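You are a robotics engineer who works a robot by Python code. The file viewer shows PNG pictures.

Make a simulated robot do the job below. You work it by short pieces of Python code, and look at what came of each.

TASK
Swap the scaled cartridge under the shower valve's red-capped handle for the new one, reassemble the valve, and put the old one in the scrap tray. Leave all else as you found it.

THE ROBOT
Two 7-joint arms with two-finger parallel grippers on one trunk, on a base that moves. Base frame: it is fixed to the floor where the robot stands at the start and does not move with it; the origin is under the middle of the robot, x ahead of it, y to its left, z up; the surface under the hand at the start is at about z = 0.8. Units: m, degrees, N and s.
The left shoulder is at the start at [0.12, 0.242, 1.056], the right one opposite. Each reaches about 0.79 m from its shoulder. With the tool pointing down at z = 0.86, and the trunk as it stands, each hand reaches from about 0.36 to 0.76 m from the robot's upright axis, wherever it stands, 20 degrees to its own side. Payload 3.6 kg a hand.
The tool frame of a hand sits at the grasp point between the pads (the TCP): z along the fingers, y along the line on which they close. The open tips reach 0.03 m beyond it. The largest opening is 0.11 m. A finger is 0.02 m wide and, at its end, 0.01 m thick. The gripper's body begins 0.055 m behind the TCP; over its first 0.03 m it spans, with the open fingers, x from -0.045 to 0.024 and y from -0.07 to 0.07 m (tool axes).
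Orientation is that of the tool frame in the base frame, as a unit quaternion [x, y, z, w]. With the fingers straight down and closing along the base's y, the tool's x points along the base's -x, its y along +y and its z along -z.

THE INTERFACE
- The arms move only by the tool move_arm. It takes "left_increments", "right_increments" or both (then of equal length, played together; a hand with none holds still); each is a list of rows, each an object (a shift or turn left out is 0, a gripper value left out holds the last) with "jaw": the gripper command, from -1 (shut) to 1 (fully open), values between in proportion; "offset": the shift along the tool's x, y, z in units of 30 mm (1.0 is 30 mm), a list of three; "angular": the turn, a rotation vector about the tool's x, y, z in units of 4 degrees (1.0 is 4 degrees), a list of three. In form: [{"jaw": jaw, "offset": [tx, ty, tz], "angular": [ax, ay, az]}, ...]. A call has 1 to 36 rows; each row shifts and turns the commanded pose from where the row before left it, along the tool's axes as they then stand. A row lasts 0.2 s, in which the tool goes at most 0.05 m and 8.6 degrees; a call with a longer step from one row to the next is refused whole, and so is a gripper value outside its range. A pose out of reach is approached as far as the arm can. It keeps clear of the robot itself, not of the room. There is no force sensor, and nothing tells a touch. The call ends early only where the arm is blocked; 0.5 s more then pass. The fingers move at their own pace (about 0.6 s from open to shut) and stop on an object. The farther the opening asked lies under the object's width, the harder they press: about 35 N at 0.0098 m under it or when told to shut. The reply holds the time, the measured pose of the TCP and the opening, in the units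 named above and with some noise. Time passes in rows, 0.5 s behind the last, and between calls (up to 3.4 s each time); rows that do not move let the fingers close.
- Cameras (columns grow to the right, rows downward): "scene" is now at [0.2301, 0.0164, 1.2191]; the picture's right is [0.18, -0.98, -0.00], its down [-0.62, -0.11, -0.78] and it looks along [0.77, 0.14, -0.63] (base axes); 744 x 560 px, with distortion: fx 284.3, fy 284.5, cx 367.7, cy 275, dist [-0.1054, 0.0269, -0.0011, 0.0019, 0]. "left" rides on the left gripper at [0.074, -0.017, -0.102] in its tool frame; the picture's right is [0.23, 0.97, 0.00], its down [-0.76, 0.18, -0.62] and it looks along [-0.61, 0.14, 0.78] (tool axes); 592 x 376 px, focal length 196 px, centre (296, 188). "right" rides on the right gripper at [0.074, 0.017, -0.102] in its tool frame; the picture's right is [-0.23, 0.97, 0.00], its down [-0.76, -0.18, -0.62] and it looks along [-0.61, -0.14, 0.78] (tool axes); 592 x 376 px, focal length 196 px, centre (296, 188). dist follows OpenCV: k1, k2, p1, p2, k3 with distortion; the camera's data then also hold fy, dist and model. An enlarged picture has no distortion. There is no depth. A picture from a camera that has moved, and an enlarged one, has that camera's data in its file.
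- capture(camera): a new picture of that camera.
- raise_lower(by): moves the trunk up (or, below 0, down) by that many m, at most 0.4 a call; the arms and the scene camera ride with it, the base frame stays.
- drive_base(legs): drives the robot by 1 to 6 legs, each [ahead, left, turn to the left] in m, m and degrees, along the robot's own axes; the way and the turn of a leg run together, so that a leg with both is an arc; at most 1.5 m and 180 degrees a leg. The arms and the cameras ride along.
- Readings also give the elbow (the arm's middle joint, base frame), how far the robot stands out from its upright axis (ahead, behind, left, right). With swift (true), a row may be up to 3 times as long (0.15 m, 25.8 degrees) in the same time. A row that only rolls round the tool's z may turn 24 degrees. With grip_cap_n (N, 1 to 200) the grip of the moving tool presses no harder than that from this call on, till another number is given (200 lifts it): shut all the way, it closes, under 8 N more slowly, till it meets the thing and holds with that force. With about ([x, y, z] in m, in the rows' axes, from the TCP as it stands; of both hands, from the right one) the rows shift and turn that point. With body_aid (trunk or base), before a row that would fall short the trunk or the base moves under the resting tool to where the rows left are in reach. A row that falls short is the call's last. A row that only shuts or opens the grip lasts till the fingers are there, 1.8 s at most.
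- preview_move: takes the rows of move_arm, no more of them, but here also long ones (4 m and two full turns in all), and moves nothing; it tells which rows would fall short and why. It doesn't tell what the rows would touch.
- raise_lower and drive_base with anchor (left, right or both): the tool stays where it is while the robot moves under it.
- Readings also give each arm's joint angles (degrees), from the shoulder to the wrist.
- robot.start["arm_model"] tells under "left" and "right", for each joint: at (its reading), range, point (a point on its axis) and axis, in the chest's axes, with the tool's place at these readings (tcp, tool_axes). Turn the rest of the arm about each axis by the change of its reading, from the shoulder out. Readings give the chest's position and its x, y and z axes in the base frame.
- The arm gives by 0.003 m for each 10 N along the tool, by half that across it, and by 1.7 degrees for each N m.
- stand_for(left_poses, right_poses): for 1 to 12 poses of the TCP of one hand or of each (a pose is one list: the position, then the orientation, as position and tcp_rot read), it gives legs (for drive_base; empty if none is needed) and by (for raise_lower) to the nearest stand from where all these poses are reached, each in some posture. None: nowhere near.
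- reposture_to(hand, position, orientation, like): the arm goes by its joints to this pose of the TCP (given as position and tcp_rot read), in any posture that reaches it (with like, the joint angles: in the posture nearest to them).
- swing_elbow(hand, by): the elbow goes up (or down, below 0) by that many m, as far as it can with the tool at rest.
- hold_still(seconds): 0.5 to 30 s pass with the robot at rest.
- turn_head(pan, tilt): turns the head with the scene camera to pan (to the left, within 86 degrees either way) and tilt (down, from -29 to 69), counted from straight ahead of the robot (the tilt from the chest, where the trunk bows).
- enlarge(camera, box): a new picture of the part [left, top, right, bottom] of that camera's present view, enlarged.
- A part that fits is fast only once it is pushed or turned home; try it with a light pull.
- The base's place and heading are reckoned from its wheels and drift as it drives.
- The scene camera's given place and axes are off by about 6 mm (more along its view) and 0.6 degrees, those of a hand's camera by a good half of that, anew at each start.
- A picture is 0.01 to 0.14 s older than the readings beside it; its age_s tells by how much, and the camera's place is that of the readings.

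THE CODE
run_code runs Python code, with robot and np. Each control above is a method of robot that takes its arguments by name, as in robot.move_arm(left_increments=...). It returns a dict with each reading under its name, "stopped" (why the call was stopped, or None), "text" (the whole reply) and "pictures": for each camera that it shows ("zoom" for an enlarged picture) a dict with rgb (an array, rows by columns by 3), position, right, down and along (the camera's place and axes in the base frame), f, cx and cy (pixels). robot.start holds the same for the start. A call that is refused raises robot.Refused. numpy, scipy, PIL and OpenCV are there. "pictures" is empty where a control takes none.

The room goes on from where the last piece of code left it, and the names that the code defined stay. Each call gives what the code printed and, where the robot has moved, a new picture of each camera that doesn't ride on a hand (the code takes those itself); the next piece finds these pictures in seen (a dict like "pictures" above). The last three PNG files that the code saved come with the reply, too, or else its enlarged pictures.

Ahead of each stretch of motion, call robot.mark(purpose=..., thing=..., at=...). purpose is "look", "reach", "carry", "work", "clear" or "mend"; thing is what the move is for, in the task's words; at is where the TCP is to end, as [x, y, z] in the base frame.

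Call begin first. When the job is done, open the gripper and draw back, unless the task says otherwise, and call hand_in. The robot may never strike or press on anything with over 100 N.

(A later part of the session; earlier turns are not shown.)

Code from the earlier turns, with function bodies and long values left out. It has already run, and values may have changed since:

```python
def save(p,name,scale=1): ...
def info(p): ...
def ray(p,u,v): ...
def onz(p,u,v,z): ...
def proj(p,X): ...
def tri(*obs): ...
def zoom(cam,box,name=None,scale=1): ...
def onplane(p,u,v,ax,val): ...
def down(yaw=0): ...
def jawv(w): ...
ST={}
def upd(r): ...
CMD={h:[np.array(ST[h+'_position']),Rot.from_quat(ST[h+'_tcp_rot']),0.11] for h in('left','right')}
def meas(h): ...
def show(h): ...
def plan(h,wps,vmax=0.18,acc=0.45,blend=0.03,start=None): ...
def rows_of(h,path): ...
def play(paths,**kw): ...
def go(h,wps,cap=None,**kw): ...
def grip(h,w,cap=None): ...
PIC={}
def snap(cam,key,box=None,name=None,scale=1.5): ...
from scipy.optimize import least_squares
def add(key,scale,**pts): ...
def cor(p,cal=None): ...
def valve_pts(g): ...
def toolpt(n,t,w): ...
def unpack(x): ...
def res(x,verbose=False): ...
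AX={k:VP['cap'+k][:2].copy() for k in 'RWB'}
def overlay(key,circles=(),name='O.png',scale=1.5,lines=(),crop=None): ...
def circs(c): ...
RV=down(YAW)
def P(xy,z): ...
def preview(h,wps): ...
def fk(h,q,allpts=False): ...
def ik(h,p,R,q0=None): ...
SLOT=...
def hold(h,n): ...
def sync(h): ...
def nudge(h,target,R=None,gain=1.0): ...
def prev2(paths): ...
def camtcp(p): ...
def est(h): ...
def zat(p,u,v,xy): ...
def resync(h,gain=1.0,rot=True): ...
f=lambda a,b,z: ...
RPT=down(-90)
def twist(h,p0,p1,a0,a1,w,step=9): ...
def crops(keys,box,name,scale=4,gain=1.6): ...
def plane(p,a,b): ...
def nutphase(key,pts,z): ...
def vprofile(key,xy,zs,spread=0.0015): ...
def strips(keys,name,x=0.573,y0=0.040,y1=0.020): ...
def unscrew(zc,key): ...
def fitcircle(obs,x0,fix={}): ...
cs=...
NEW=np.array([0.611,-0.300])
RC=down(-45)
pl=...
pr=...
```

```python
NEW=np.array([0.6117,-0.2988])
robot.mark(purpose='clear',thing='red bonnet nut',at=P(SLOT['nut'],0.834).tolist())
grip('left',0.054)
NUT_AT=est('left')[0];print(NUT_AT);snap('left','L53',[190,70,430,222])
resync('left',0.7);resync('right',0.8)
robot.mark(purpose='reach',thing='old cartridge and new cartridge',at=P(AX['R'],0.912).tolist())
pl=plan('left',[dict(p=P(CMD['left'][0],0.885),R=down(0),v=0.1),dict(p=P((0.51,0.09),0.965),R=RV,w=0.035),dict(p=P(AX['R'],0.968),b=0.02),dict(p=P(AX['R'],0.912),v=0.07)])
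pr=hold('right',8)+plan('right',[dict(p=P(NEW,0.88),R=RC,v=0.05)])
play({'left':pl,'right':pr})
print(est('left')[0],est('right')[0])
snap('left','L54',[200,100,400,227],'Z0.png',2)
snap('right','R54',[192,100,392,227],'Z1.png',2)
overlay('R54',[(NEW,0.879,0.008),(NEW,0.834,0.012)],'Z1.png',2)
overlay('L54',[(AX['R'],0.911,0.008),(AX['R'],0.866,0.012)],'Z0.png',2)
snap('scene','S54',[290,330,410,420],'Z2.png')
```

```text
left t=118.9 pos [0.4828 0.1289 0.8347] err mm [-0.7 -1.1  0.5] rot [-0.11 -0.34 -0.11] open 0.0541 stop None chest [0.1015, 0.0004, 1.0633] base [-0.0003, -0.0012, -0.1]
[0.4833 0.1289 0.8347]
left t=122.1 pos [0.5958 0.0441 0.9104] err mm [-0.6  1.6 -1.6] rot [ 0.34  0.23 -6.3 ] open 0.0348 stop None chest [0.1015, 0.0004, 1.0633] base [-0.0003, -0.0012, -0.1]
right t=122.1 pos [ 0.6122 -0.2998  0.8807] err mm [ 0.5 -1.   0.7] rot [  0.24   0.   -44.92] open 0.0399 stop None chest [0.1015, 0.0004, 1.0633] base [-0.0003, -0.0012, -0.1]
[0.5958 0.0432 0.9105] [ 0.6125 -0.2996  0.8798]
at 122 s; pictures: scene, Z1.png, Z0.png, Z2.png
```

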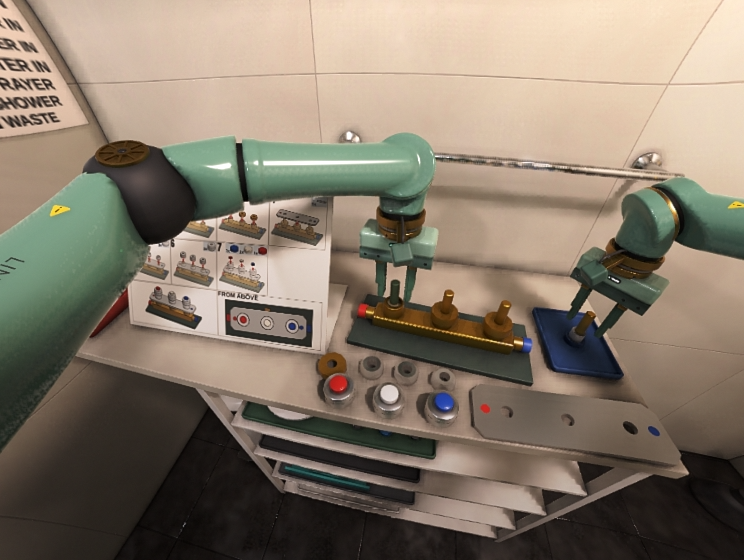

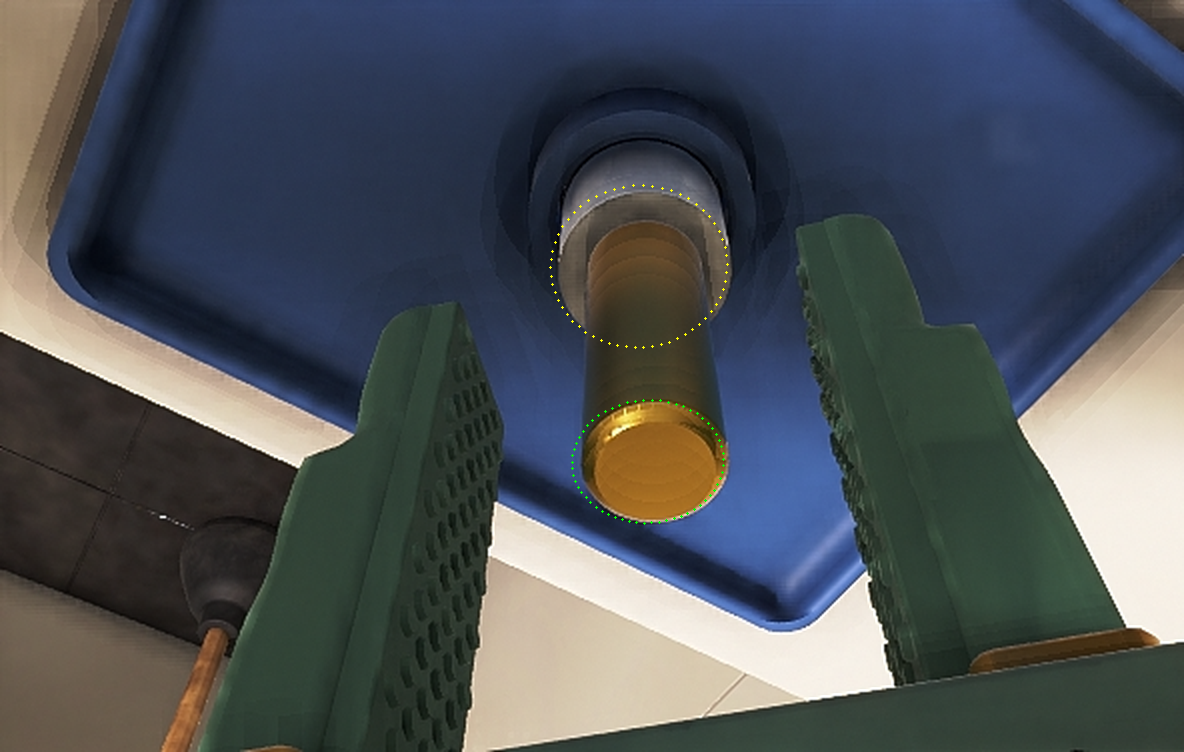

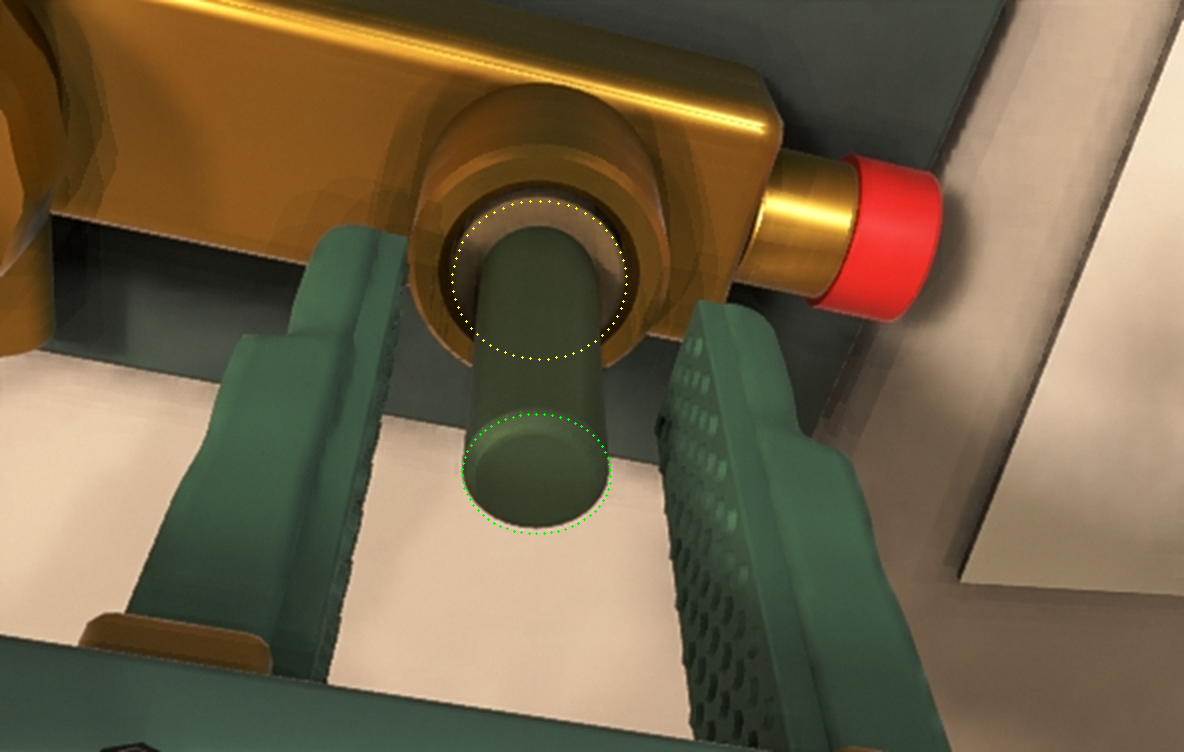

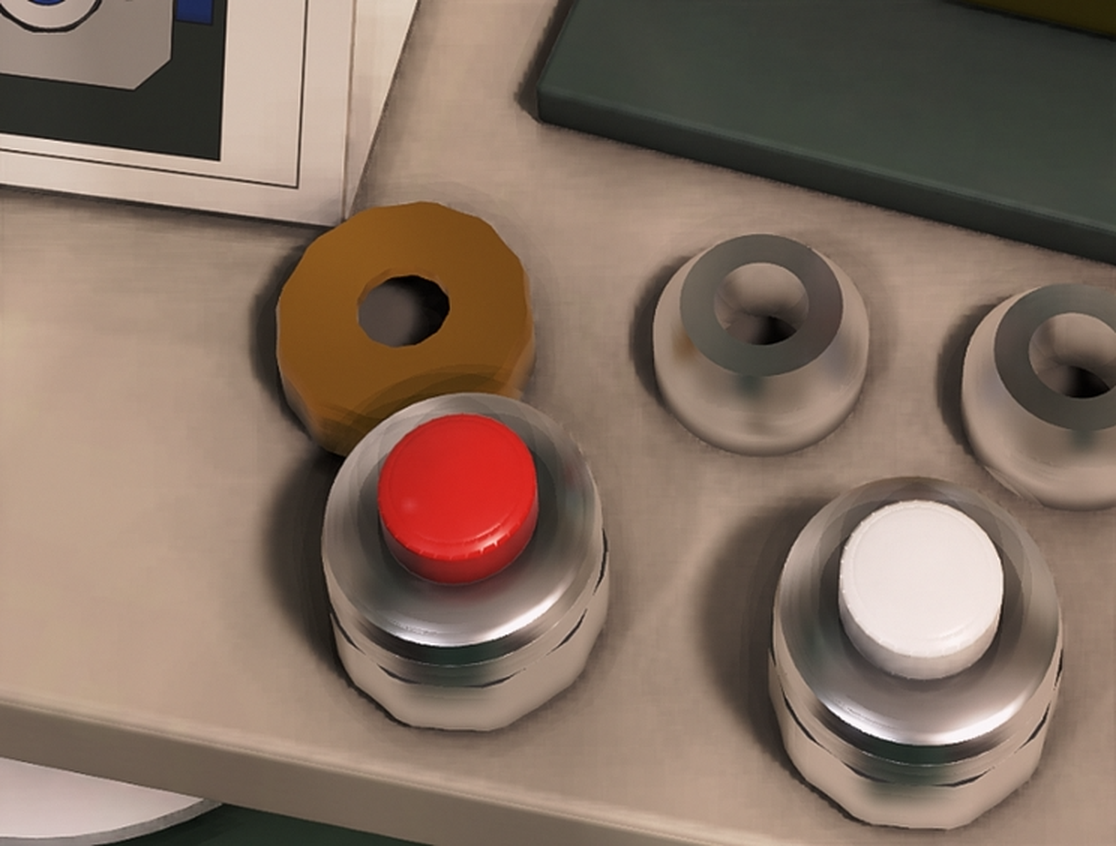

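```python
tr=CMD['right'][0]+[-0.0002,0.001,0];tl=CMD['left'][0]+[0,-0.0002,0]
play({'left':[(tl,RV,0.035),(tl,RV,0.0)],'right':[(tr,RC,0.04),(tr,RC,0.0)]},grip_cap_n=35)
OLD_GRIP=est('left')[0];NEW_GRIP=est('right')[0];print(OLD_GRIP,NEW_GRIP)
snap('left','L55',[200,100,400,227]);snap('right','R55',[192,100,392,227],'Z1.png',2)
robot.mark(purpose='carry',thing='old cartridge',at=[0.47,0.27,0.99])
go('left',[dict(p=tl+[0,0,0.008],v=0.02)])
print(est('left')[0])
snap('left','L56',[200,100,400,227],'Z0.png',2)
snap('scene','S56',[350,240,470,330],'Z2.png')
```

```text
left t=122.8 pos [0.5955 0.0439 0.9105] err mm [-0.9  1.6 -1.5] rot [ 0.23  0.23 -6.3 ] open 0.0152 stop None chest [0.1016, 0.0004, 1.0633] base [-0.0003, -0.0012, -0.1]
right t=122.8 pos [ 0.6108 -0.3002  0.8803] err mm [-0.7 -2.4  0.3] rot [ -0.12  -0.35 -45.03] open 0.0153 stop None chest [0.1016, 0.0004, 1.0633] base [-0.0003, -0.0012, -0.1]
[0.5956 0.043  0.9106] [ 0.6108 -0.2993  0.88  ]
left t=123.9 pos [0.5964 0.042  0.919 ] err mm [ 0.  -0.3 -1. ] rot [ 0.23  0.23 -6.31] open 0.0152 stop None chest [0.1017, 0.0004, 1.0633] base [-0.0003, -0.0012, -0.1]
[0.596  0.0424 0.9192]
at 124 s; pictures: scene, Z1.png, Z0.png, Z2.png
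```

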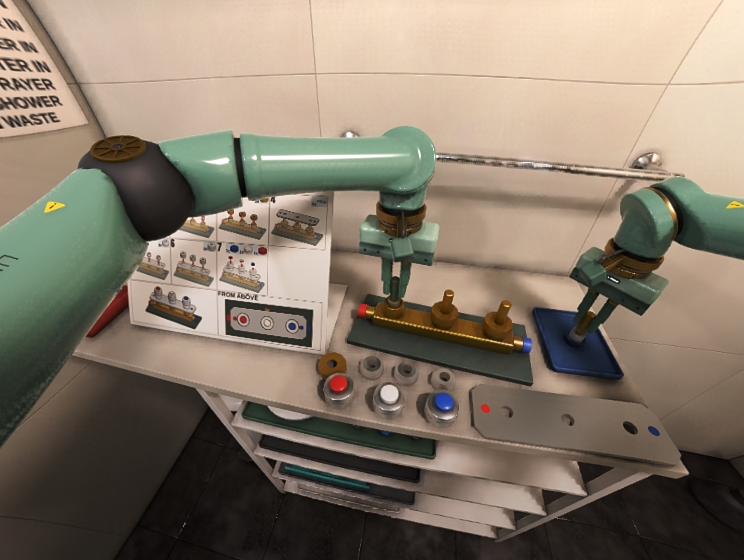

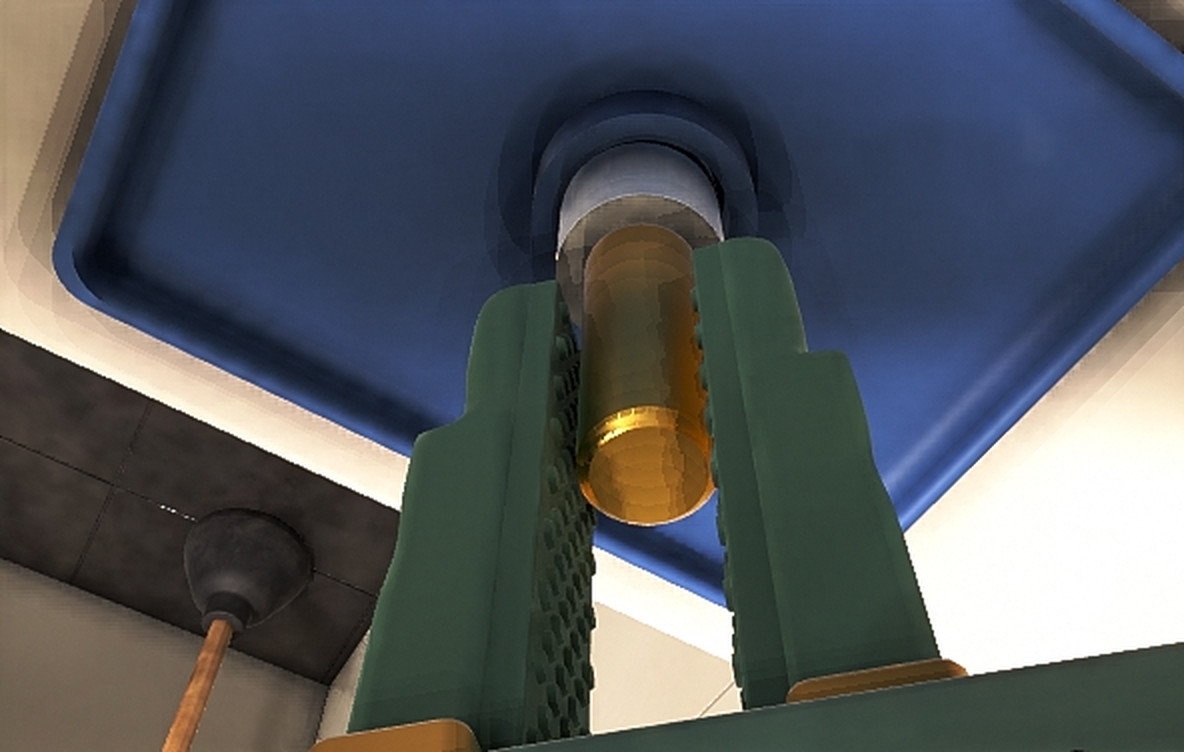

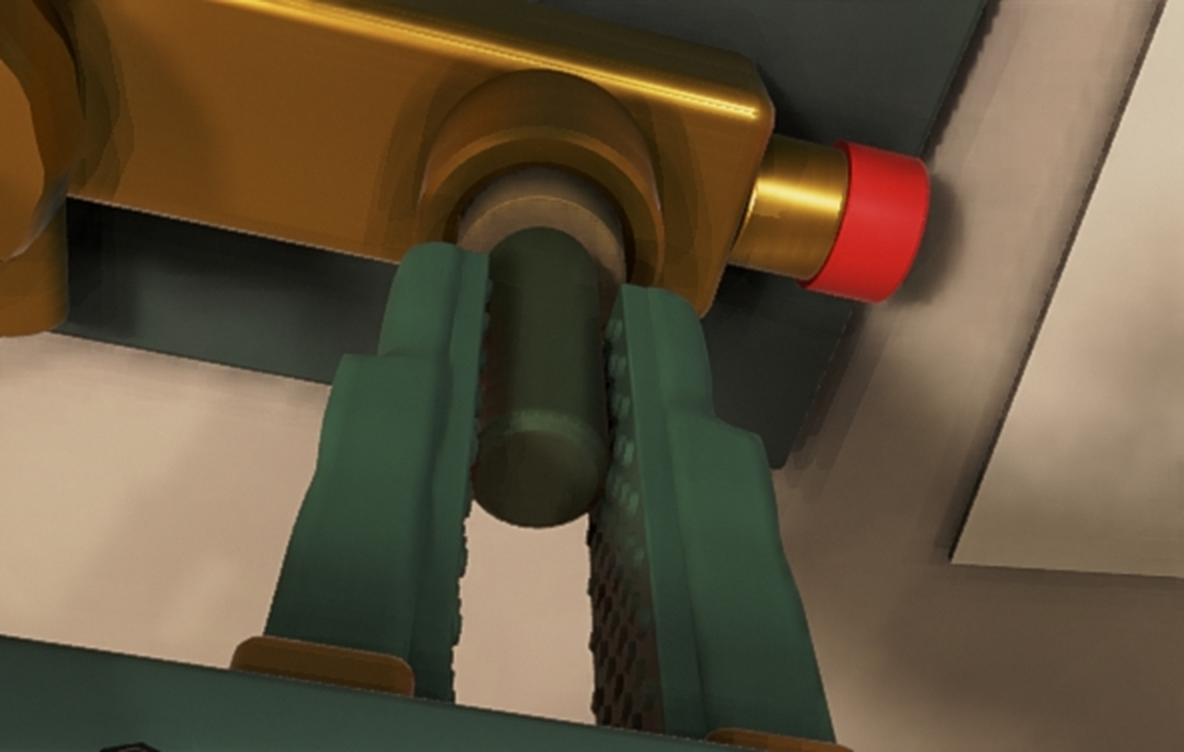

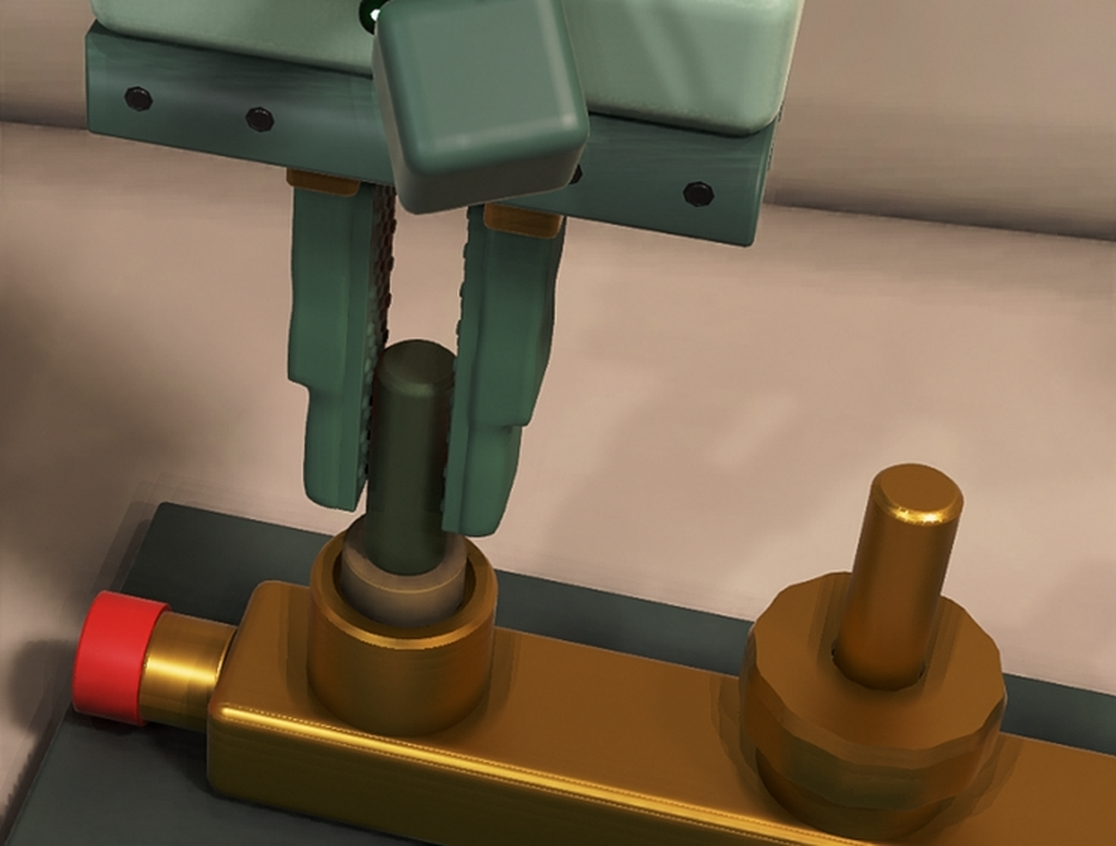

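```python
PARK=np.array([0.44,0.36,0.98])
robot.mark(purpose='carry',thing='new cartridge',at=P(AX['R'],0.952).tolist())
tl=CMD['left'][0].copy();tr=CMD['right'][0].copy()
pl=plan('left',[dict(p=P(tl,0.948),v=0.045,b=0.002),dict(p=P(tl,0.985),v=0.1,b=0.02),dict(p=P((0.48,0.12),0.99)),dict(p=PARK)],vmax=0.22)
pr=plan('right',[dict(p=P(tr,0.90),v=0.04,b=0.002),dict(p=P(tr,0.975),v=0.12),dict(p=P((0.545,-0.18),1.0)),dict(p=P((0.555,0.02),0.995)),dict(p=P(AX['R'],0.985),b=0.015,v=0.12),dict(p=P(AX['R'],0.952),v=0.05)])
if prev2({'left':pl,'right':pr}):
    play({'left':pl,'right':pr})
    print(est('right')[0],ST['right_joint angles'],ST['right_elbow'])
    snap('right','R57',[232,80,362,200],'Z0.png',2)
    snap('scene','S57',[355,255,445,335],'Z1.png')
    snap('scene','S57b',[90,180,290,330],'Z2.png')
```

```text
22 every row is in reach
left t=128.7 pos [0.4397 0.3607 0.9791] err mm [-0.3  0.7 -0.9] rot [ 0.23  0.23 -6.3 ] open 0.0152 stop None chest [0.1015, 0.0007, 1.0633] base [-0.0003, -0.0012, -0.1]
right t=128.7 pos [0.597  0.0422 0.9514] err mm [ 0.6 -0.3 -0.6] rot [ -0.24  -0.24 -45.03] open 0.0152 stop None chest [0.1015, 0.0007, 1.0633] base [-0.0003, -0.0012, -0.1]
[0.5965 0.0421 0.951 ] [123.0, -5.3, -103.6, 54.2, -101.9, 106.9, -112.0] [0.4137, -0.1851, 1.1409]
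at 129 s; pictures: scene, Z0.png, Z1.png, Z2.png
```

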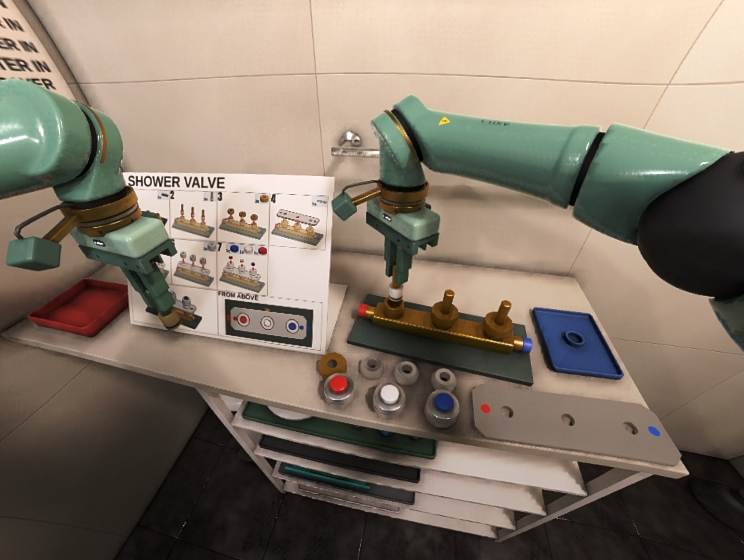

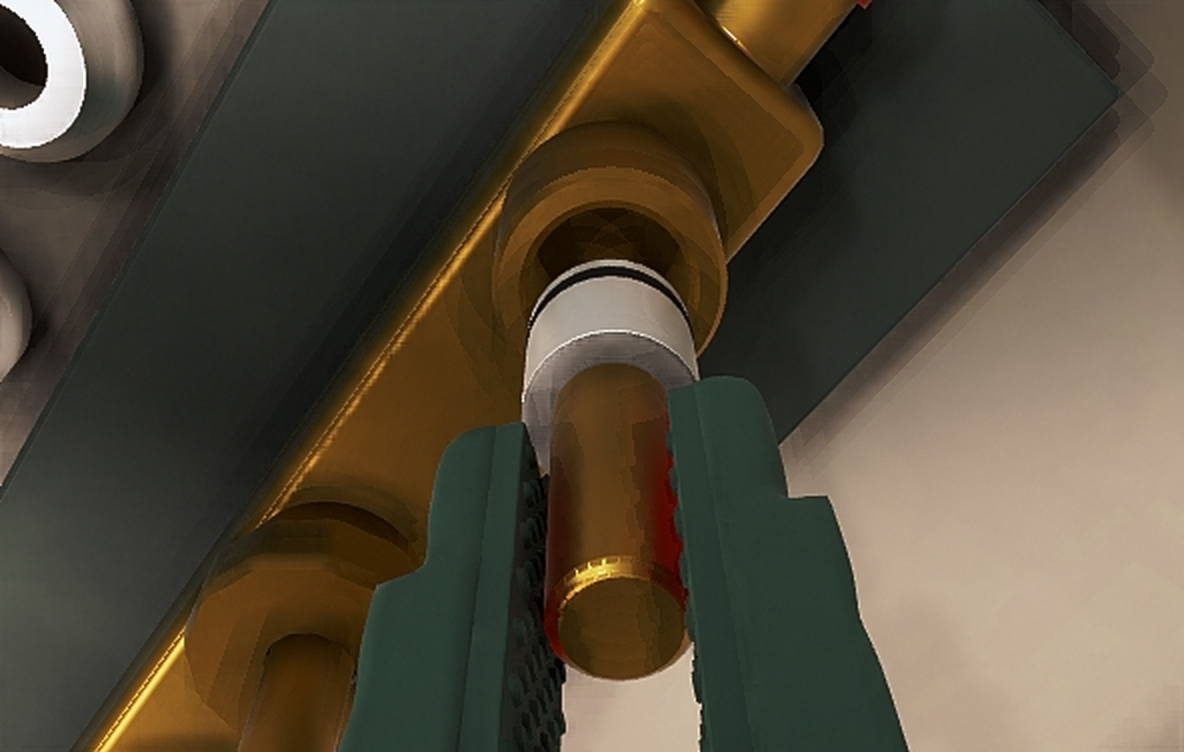

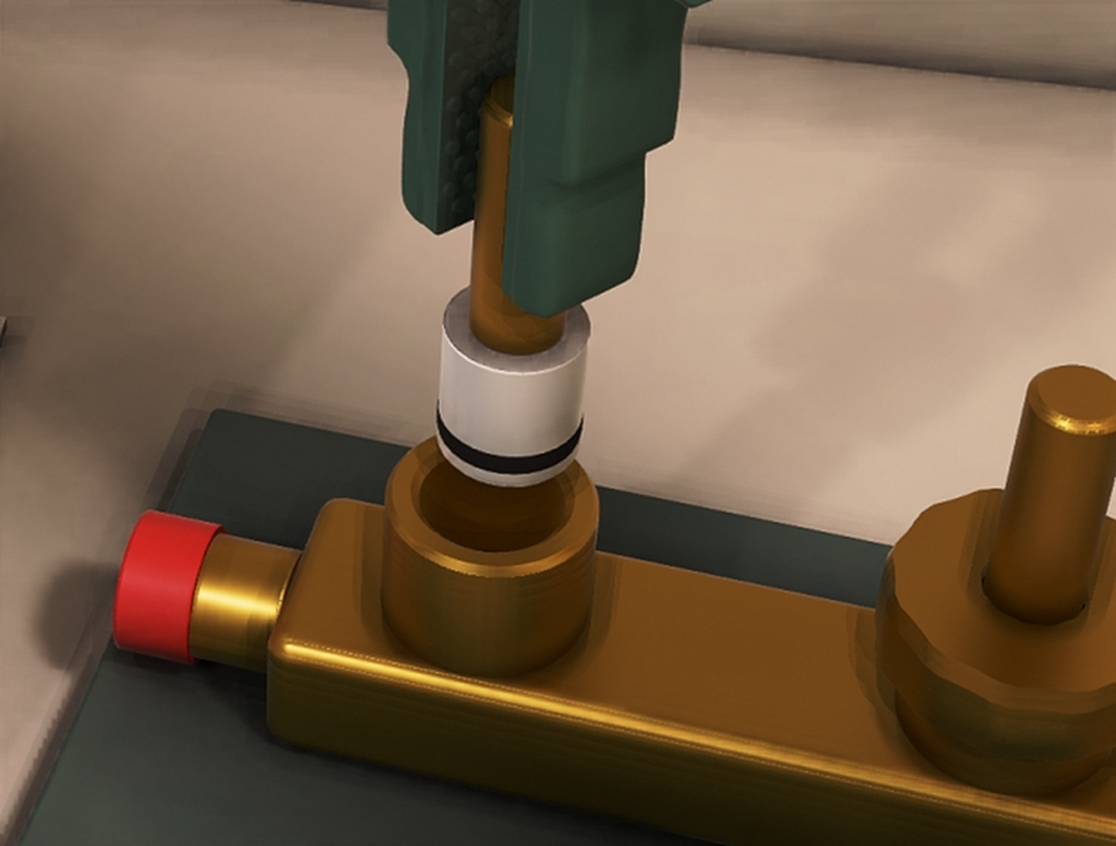

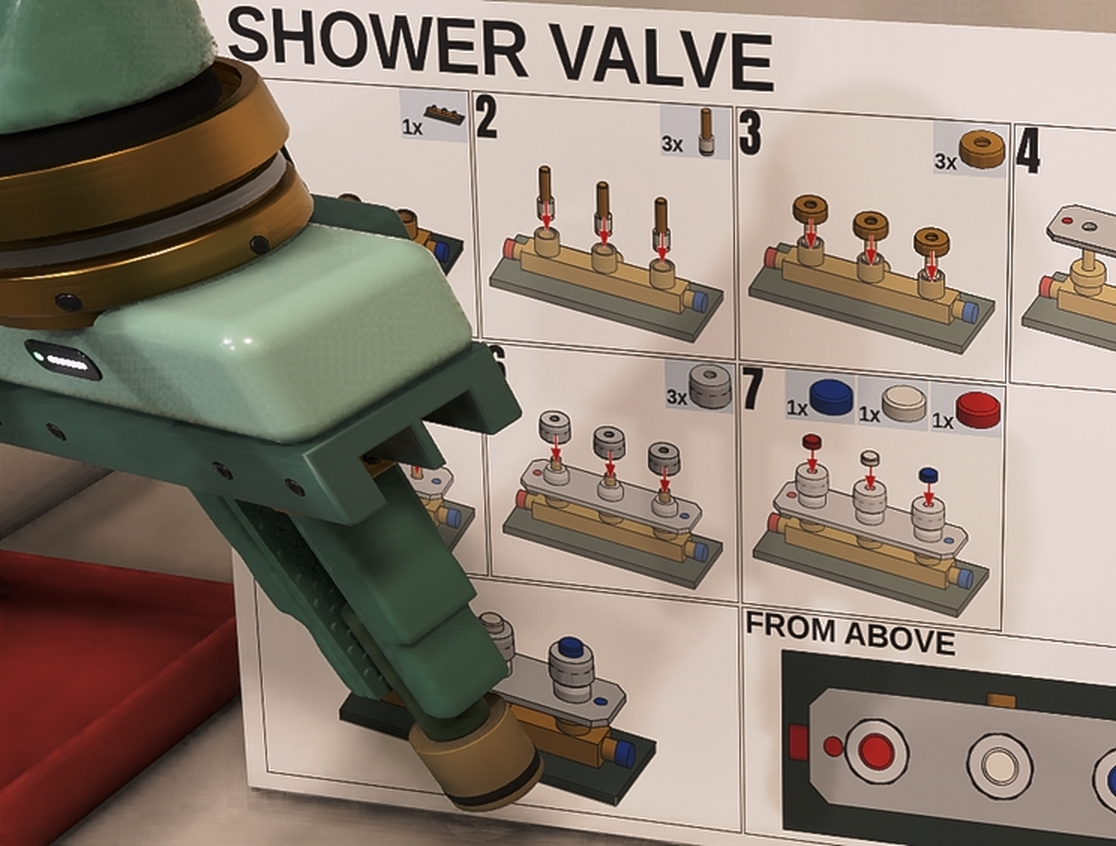

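```python
def limb(key,s,uL,uR,v):
    """unit normal + offset of the vertical plane through the camera that bisects a round part"""
    p=cor(PIC[key]);o,a=ray(p,uL/s,v/s);_,b=ray(p,uR/s,v/s)
    an=0.5*(np.arctan2(a[1],a[0])+np.arctan2(b[1],b[0]));n=np.array([-np.sin(an),np.cos(an)]);return n,n@o[:2]
def axis2(l1,l2): return np.linalg.solve(np.array([l1[0],l2[0]]),[l1[1],l2[1]])
s1=limb('S57',1.5,385,599,505);s2=limb('R57',2,493,728,280)
c1=limb('S57',1.5,437,583,425);c2=limb('R57',2,527,692,335)
t1=limb('S57',1.5,443,590,328);t2=limb('R57',2,522,698,405)
print('socket',axis2(s1,s2),'cart bottom',axis2(c1,c2),'cart top',axis2(t1,t2))
cs=[(AX['R'],0.864,0.018),(AX['R'],0.865,0.014),(AX['R'],0.881,0.012),(AX['R'],0.905,0.012),(AX['R'],0.8405,0.018)]
overlay('R57',cs,'Z0.png',2);overlay('S57',cs,'Z1.png')
```

```text
socket [0.5959 0.0423] cart bottom [0.5968 0.0403] cart top [0.5963 0.0405]
at 129 s; pictures: Z0.png, Z1.png
```

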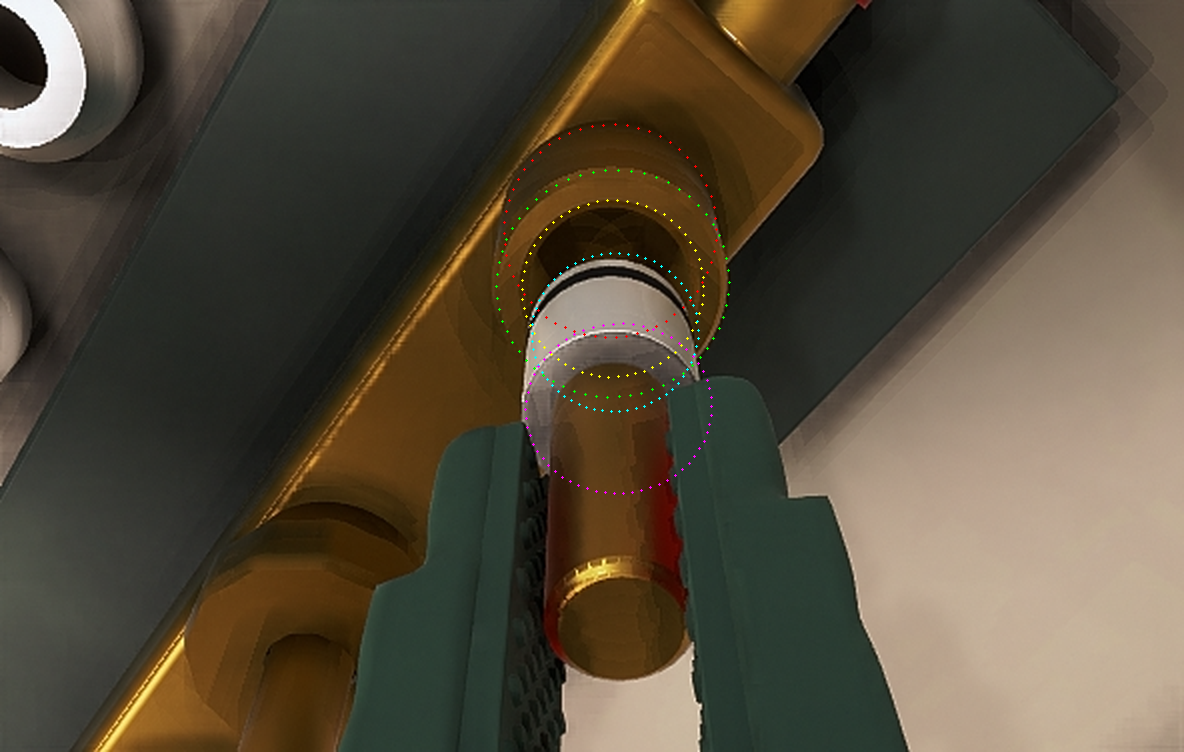

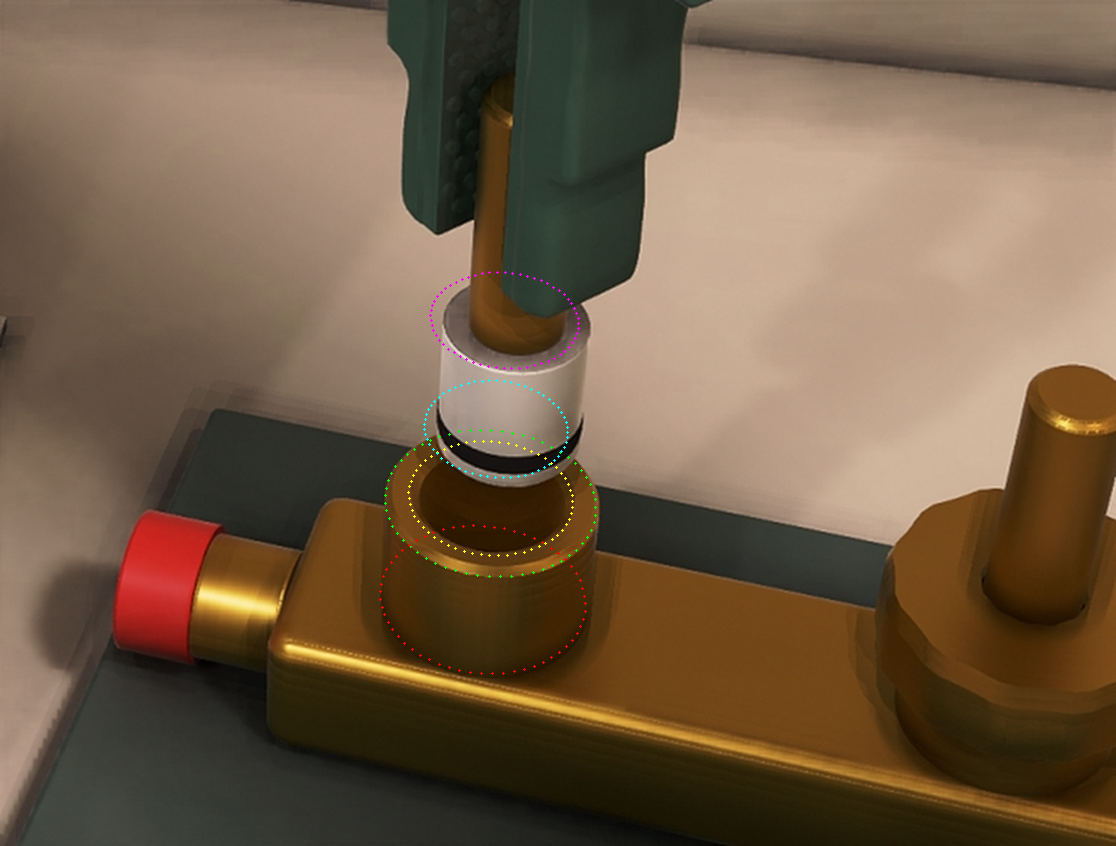

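```python
t=CMD['right'][0]+[-0.0007,0.002,0]
go('right',[dict(p=P(t,0.947),v=0.02,b=0.002),dict(p=P(t,0.9405),v=0.02)])
print(est('right')[0])
snap('right','R58',[232,80,362,200],'Z0.png',2)
snap('scene','S58',[355,255,445,335],'Z1.png')
```

```text
right t=129.8 pos [0.5954 0.0443 0.9392] err mm [-0.3 -0.2 -1.3] rot [ -0.24  -0.24 -45.03] open 0.0152 stop None chest [0.1016, 0.0007, 1.0633] base [-0.0003, -0.0012, -0.1]
[0.5953 0.0434 0.9395]
at 130 s; pictures: scene, Z0.png, Z1.png
```

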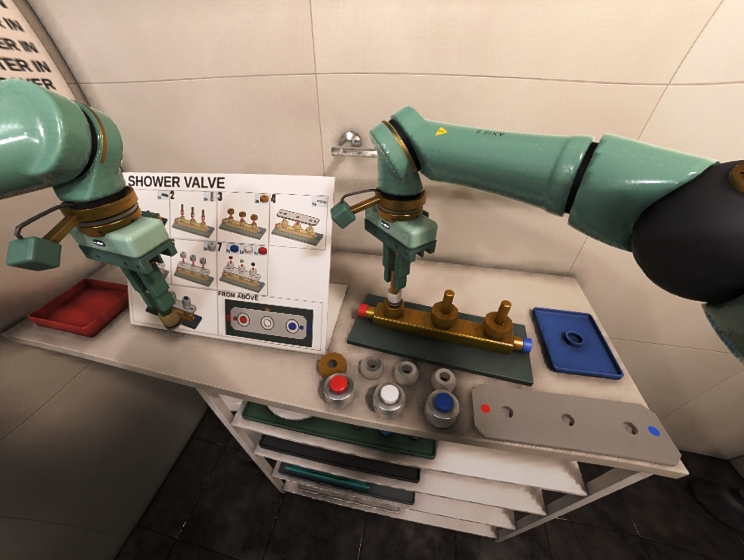

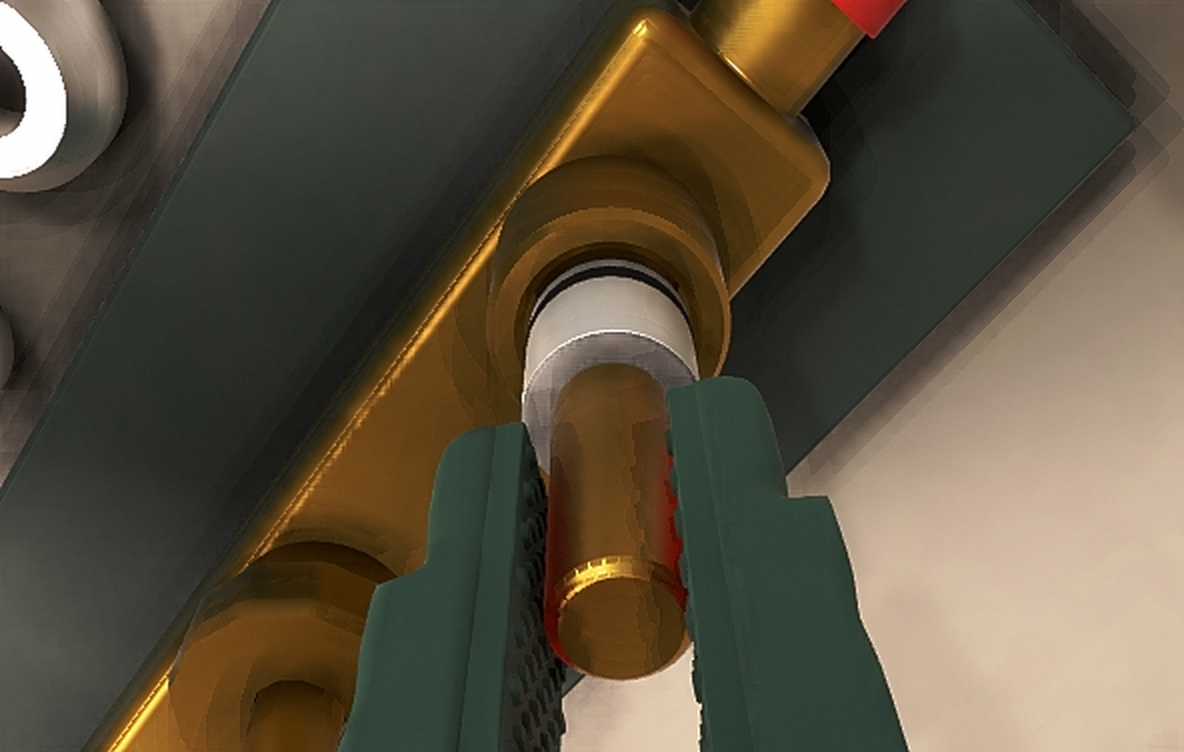

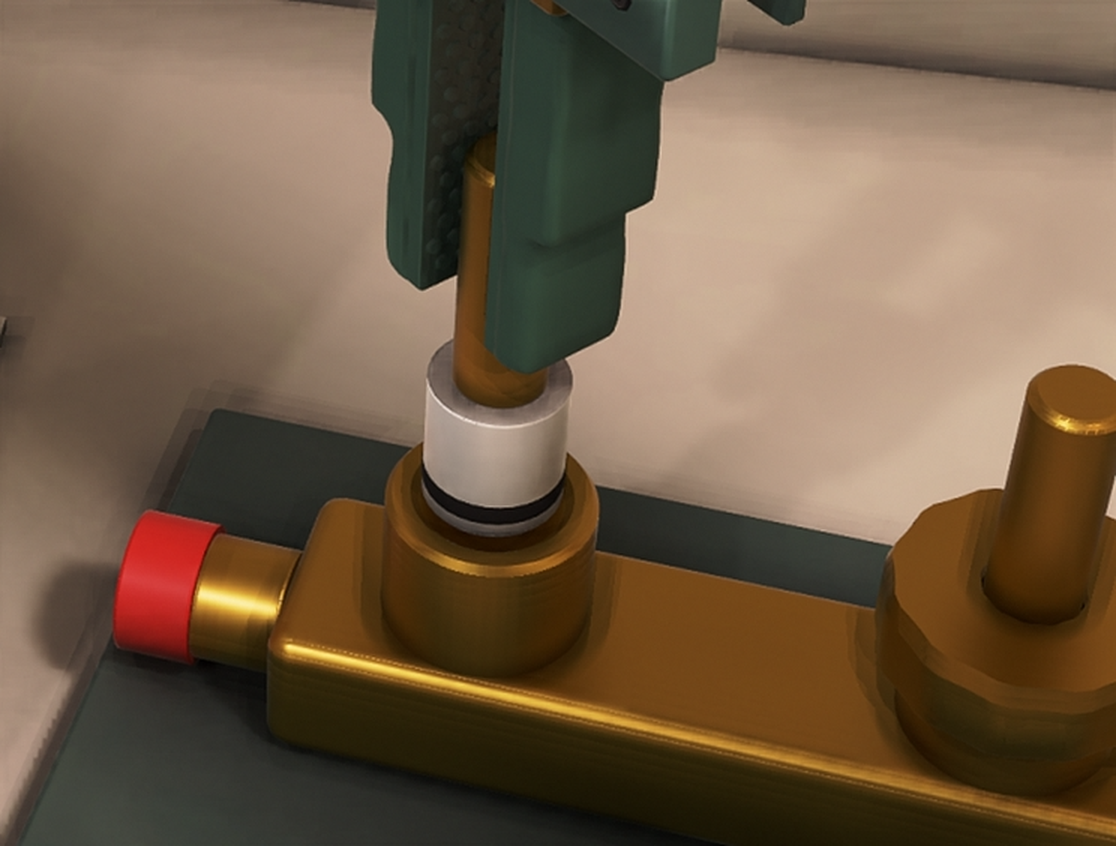

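```python
robot.mark(purpose='work',thing='new cartridge',at=P(AX['R'],0.912).tolist())
t=CMD['right'][0].copy()
go('right',[dict(p=P(t,0.932),v=0.015,b=0.001),dict(p=P(t,0.911),v=0.025)])
print(est('right')[0])
snap('right','R59',[232,80,362,200],'Z0.png',2)
snap('scene','S59',[350,240,470,330],'Z1.png')
```

```text
right t=131.7 pos [0.595  0.0436 0.9147] err mm [-0.7 -0.9  3.7] rot [ -0.12  -0.35 -44.92] open 0.0152 stop None chest [0.1003, 0.0002, 1.0638] base [-0.0003, -0.0012, -0.1]
[0.5943 0.0438 0.9143]
at 132 s; pictures: scene, Z0.png, Z1.png
```

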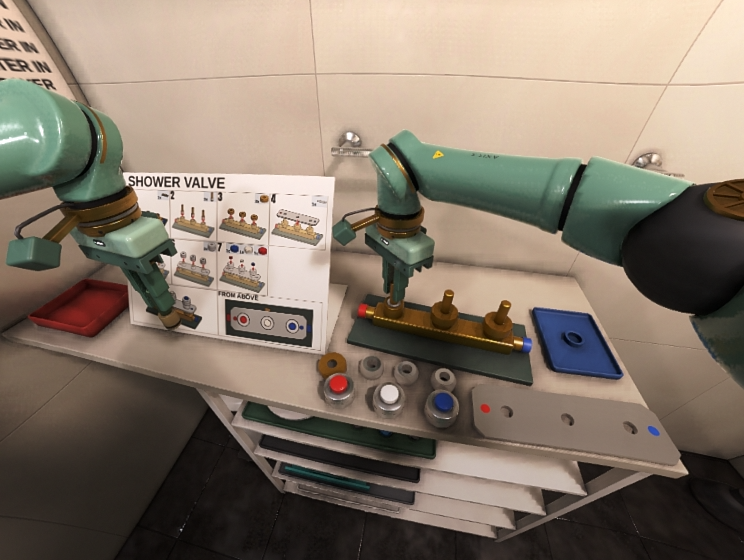

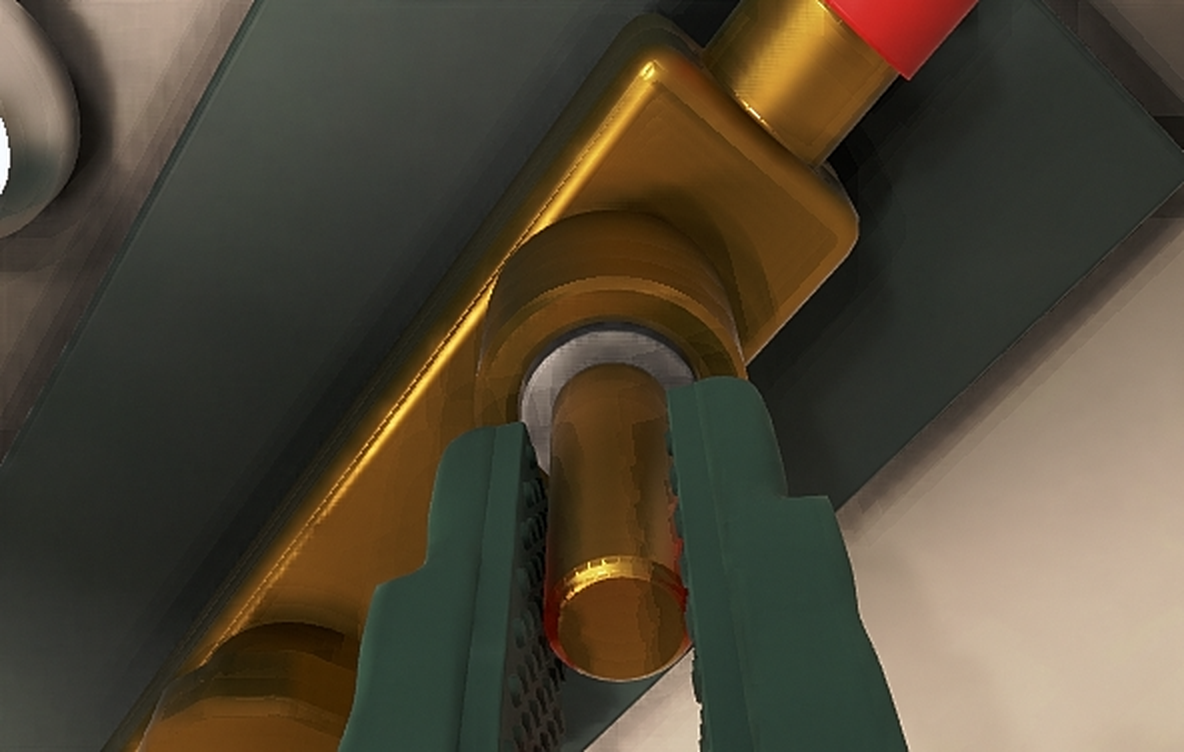

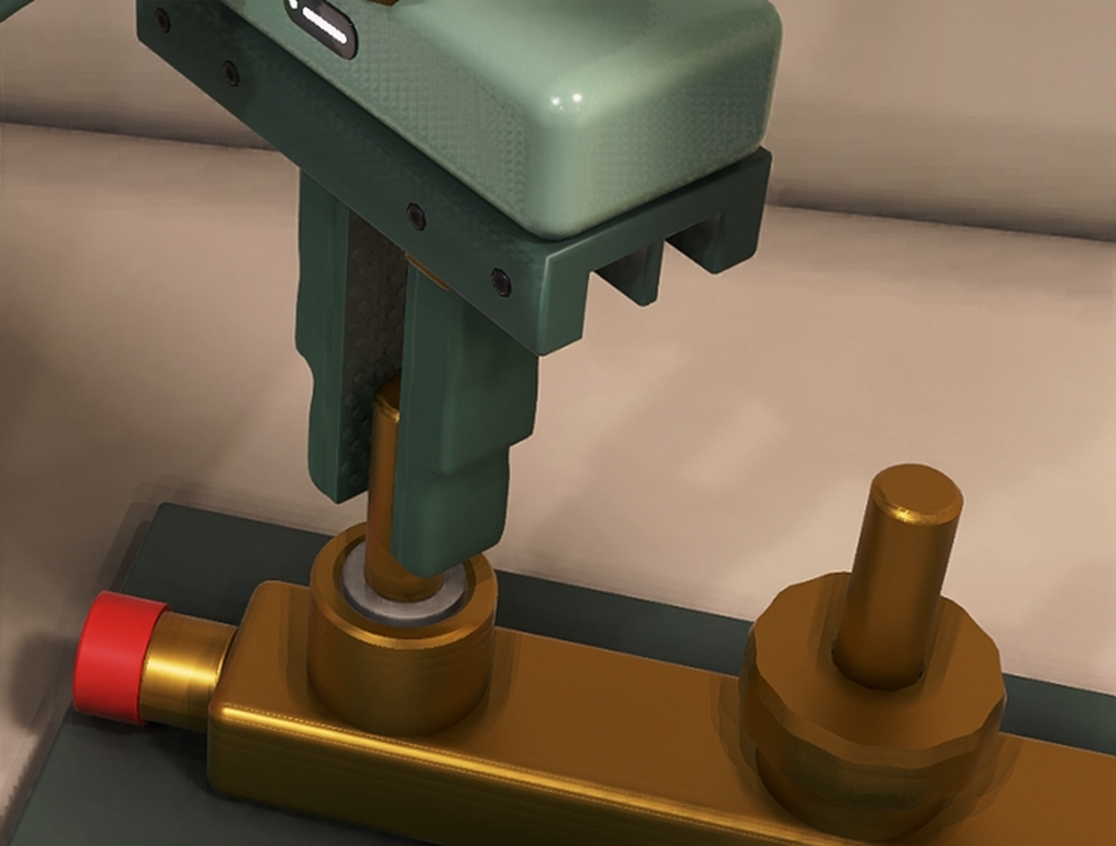

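```python
robot.mark(purpose='clear',thing='new cartridge',at=P(AX['R'],0.95).tolist())
t=CMD['right'][0].copy()
play({'right':[(P(t,0.914),RC,0.0),(P(t,0.9145),RC,0.036)]})
snap('right','R60',[232,80,362,200])
resync('right',0.7)
nut=np.array([0.4828,0.129])
robot.mark(purpose='reach',thing='red bonnet nut',at=P(nut,0.8345).tolist())
pr=plan('right',[dict(p=P(CMD['right'][0],0.972),R=RC,v=0.1,b=0.02),dict(p=P((0.52,0.085),0.96),R=down(-18),w=0.055),dict(p=P(nut,0.915),R=down(0)),dict(p=P(nut,0.862),v=0.08)])
if prev2({'right':pr}):
    play({'right':pr})
    print(est('right')[0],ST['right_joint angles'])
    snap('right','R61',[192,70,392,197],'Z0.png',2)
    overlay('R61',[(nut,0.817,0.0085),(nut,0.8165,0.0225)],'Z0.png',2)
    snap('scene','S61',[350,240,470,330],'Z1.png')
```

```text
right t=132.4 pos [0.5949 0.0446 0.9132] err mm [-0.8  0.1 -1.3] rot [ -0.24  -0.24 -44.92] open 0.0361 stop None chest [0.1007, 0.0007, 1.064] base [-0.0003, -0.0012, -0.1]
15 every row is in reach
right t=135.7 pos [0.4836 0.1279 0.862 ] err mm [ 0.8 -1.1  0. ] rot [-0.11  0.11  0.  ] open 0.0552 stop None chest [0.1008, 0.0007, 1.064] base [-0.0003, -0.0012, -0.1]
[0.4833 0.1279 0.8621] [116.4, -12.3, -103.7, 72.3, -103.4, 93.5, -126.1]
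at 136 s; pictures: scene, Z0.png, Z1.png
```

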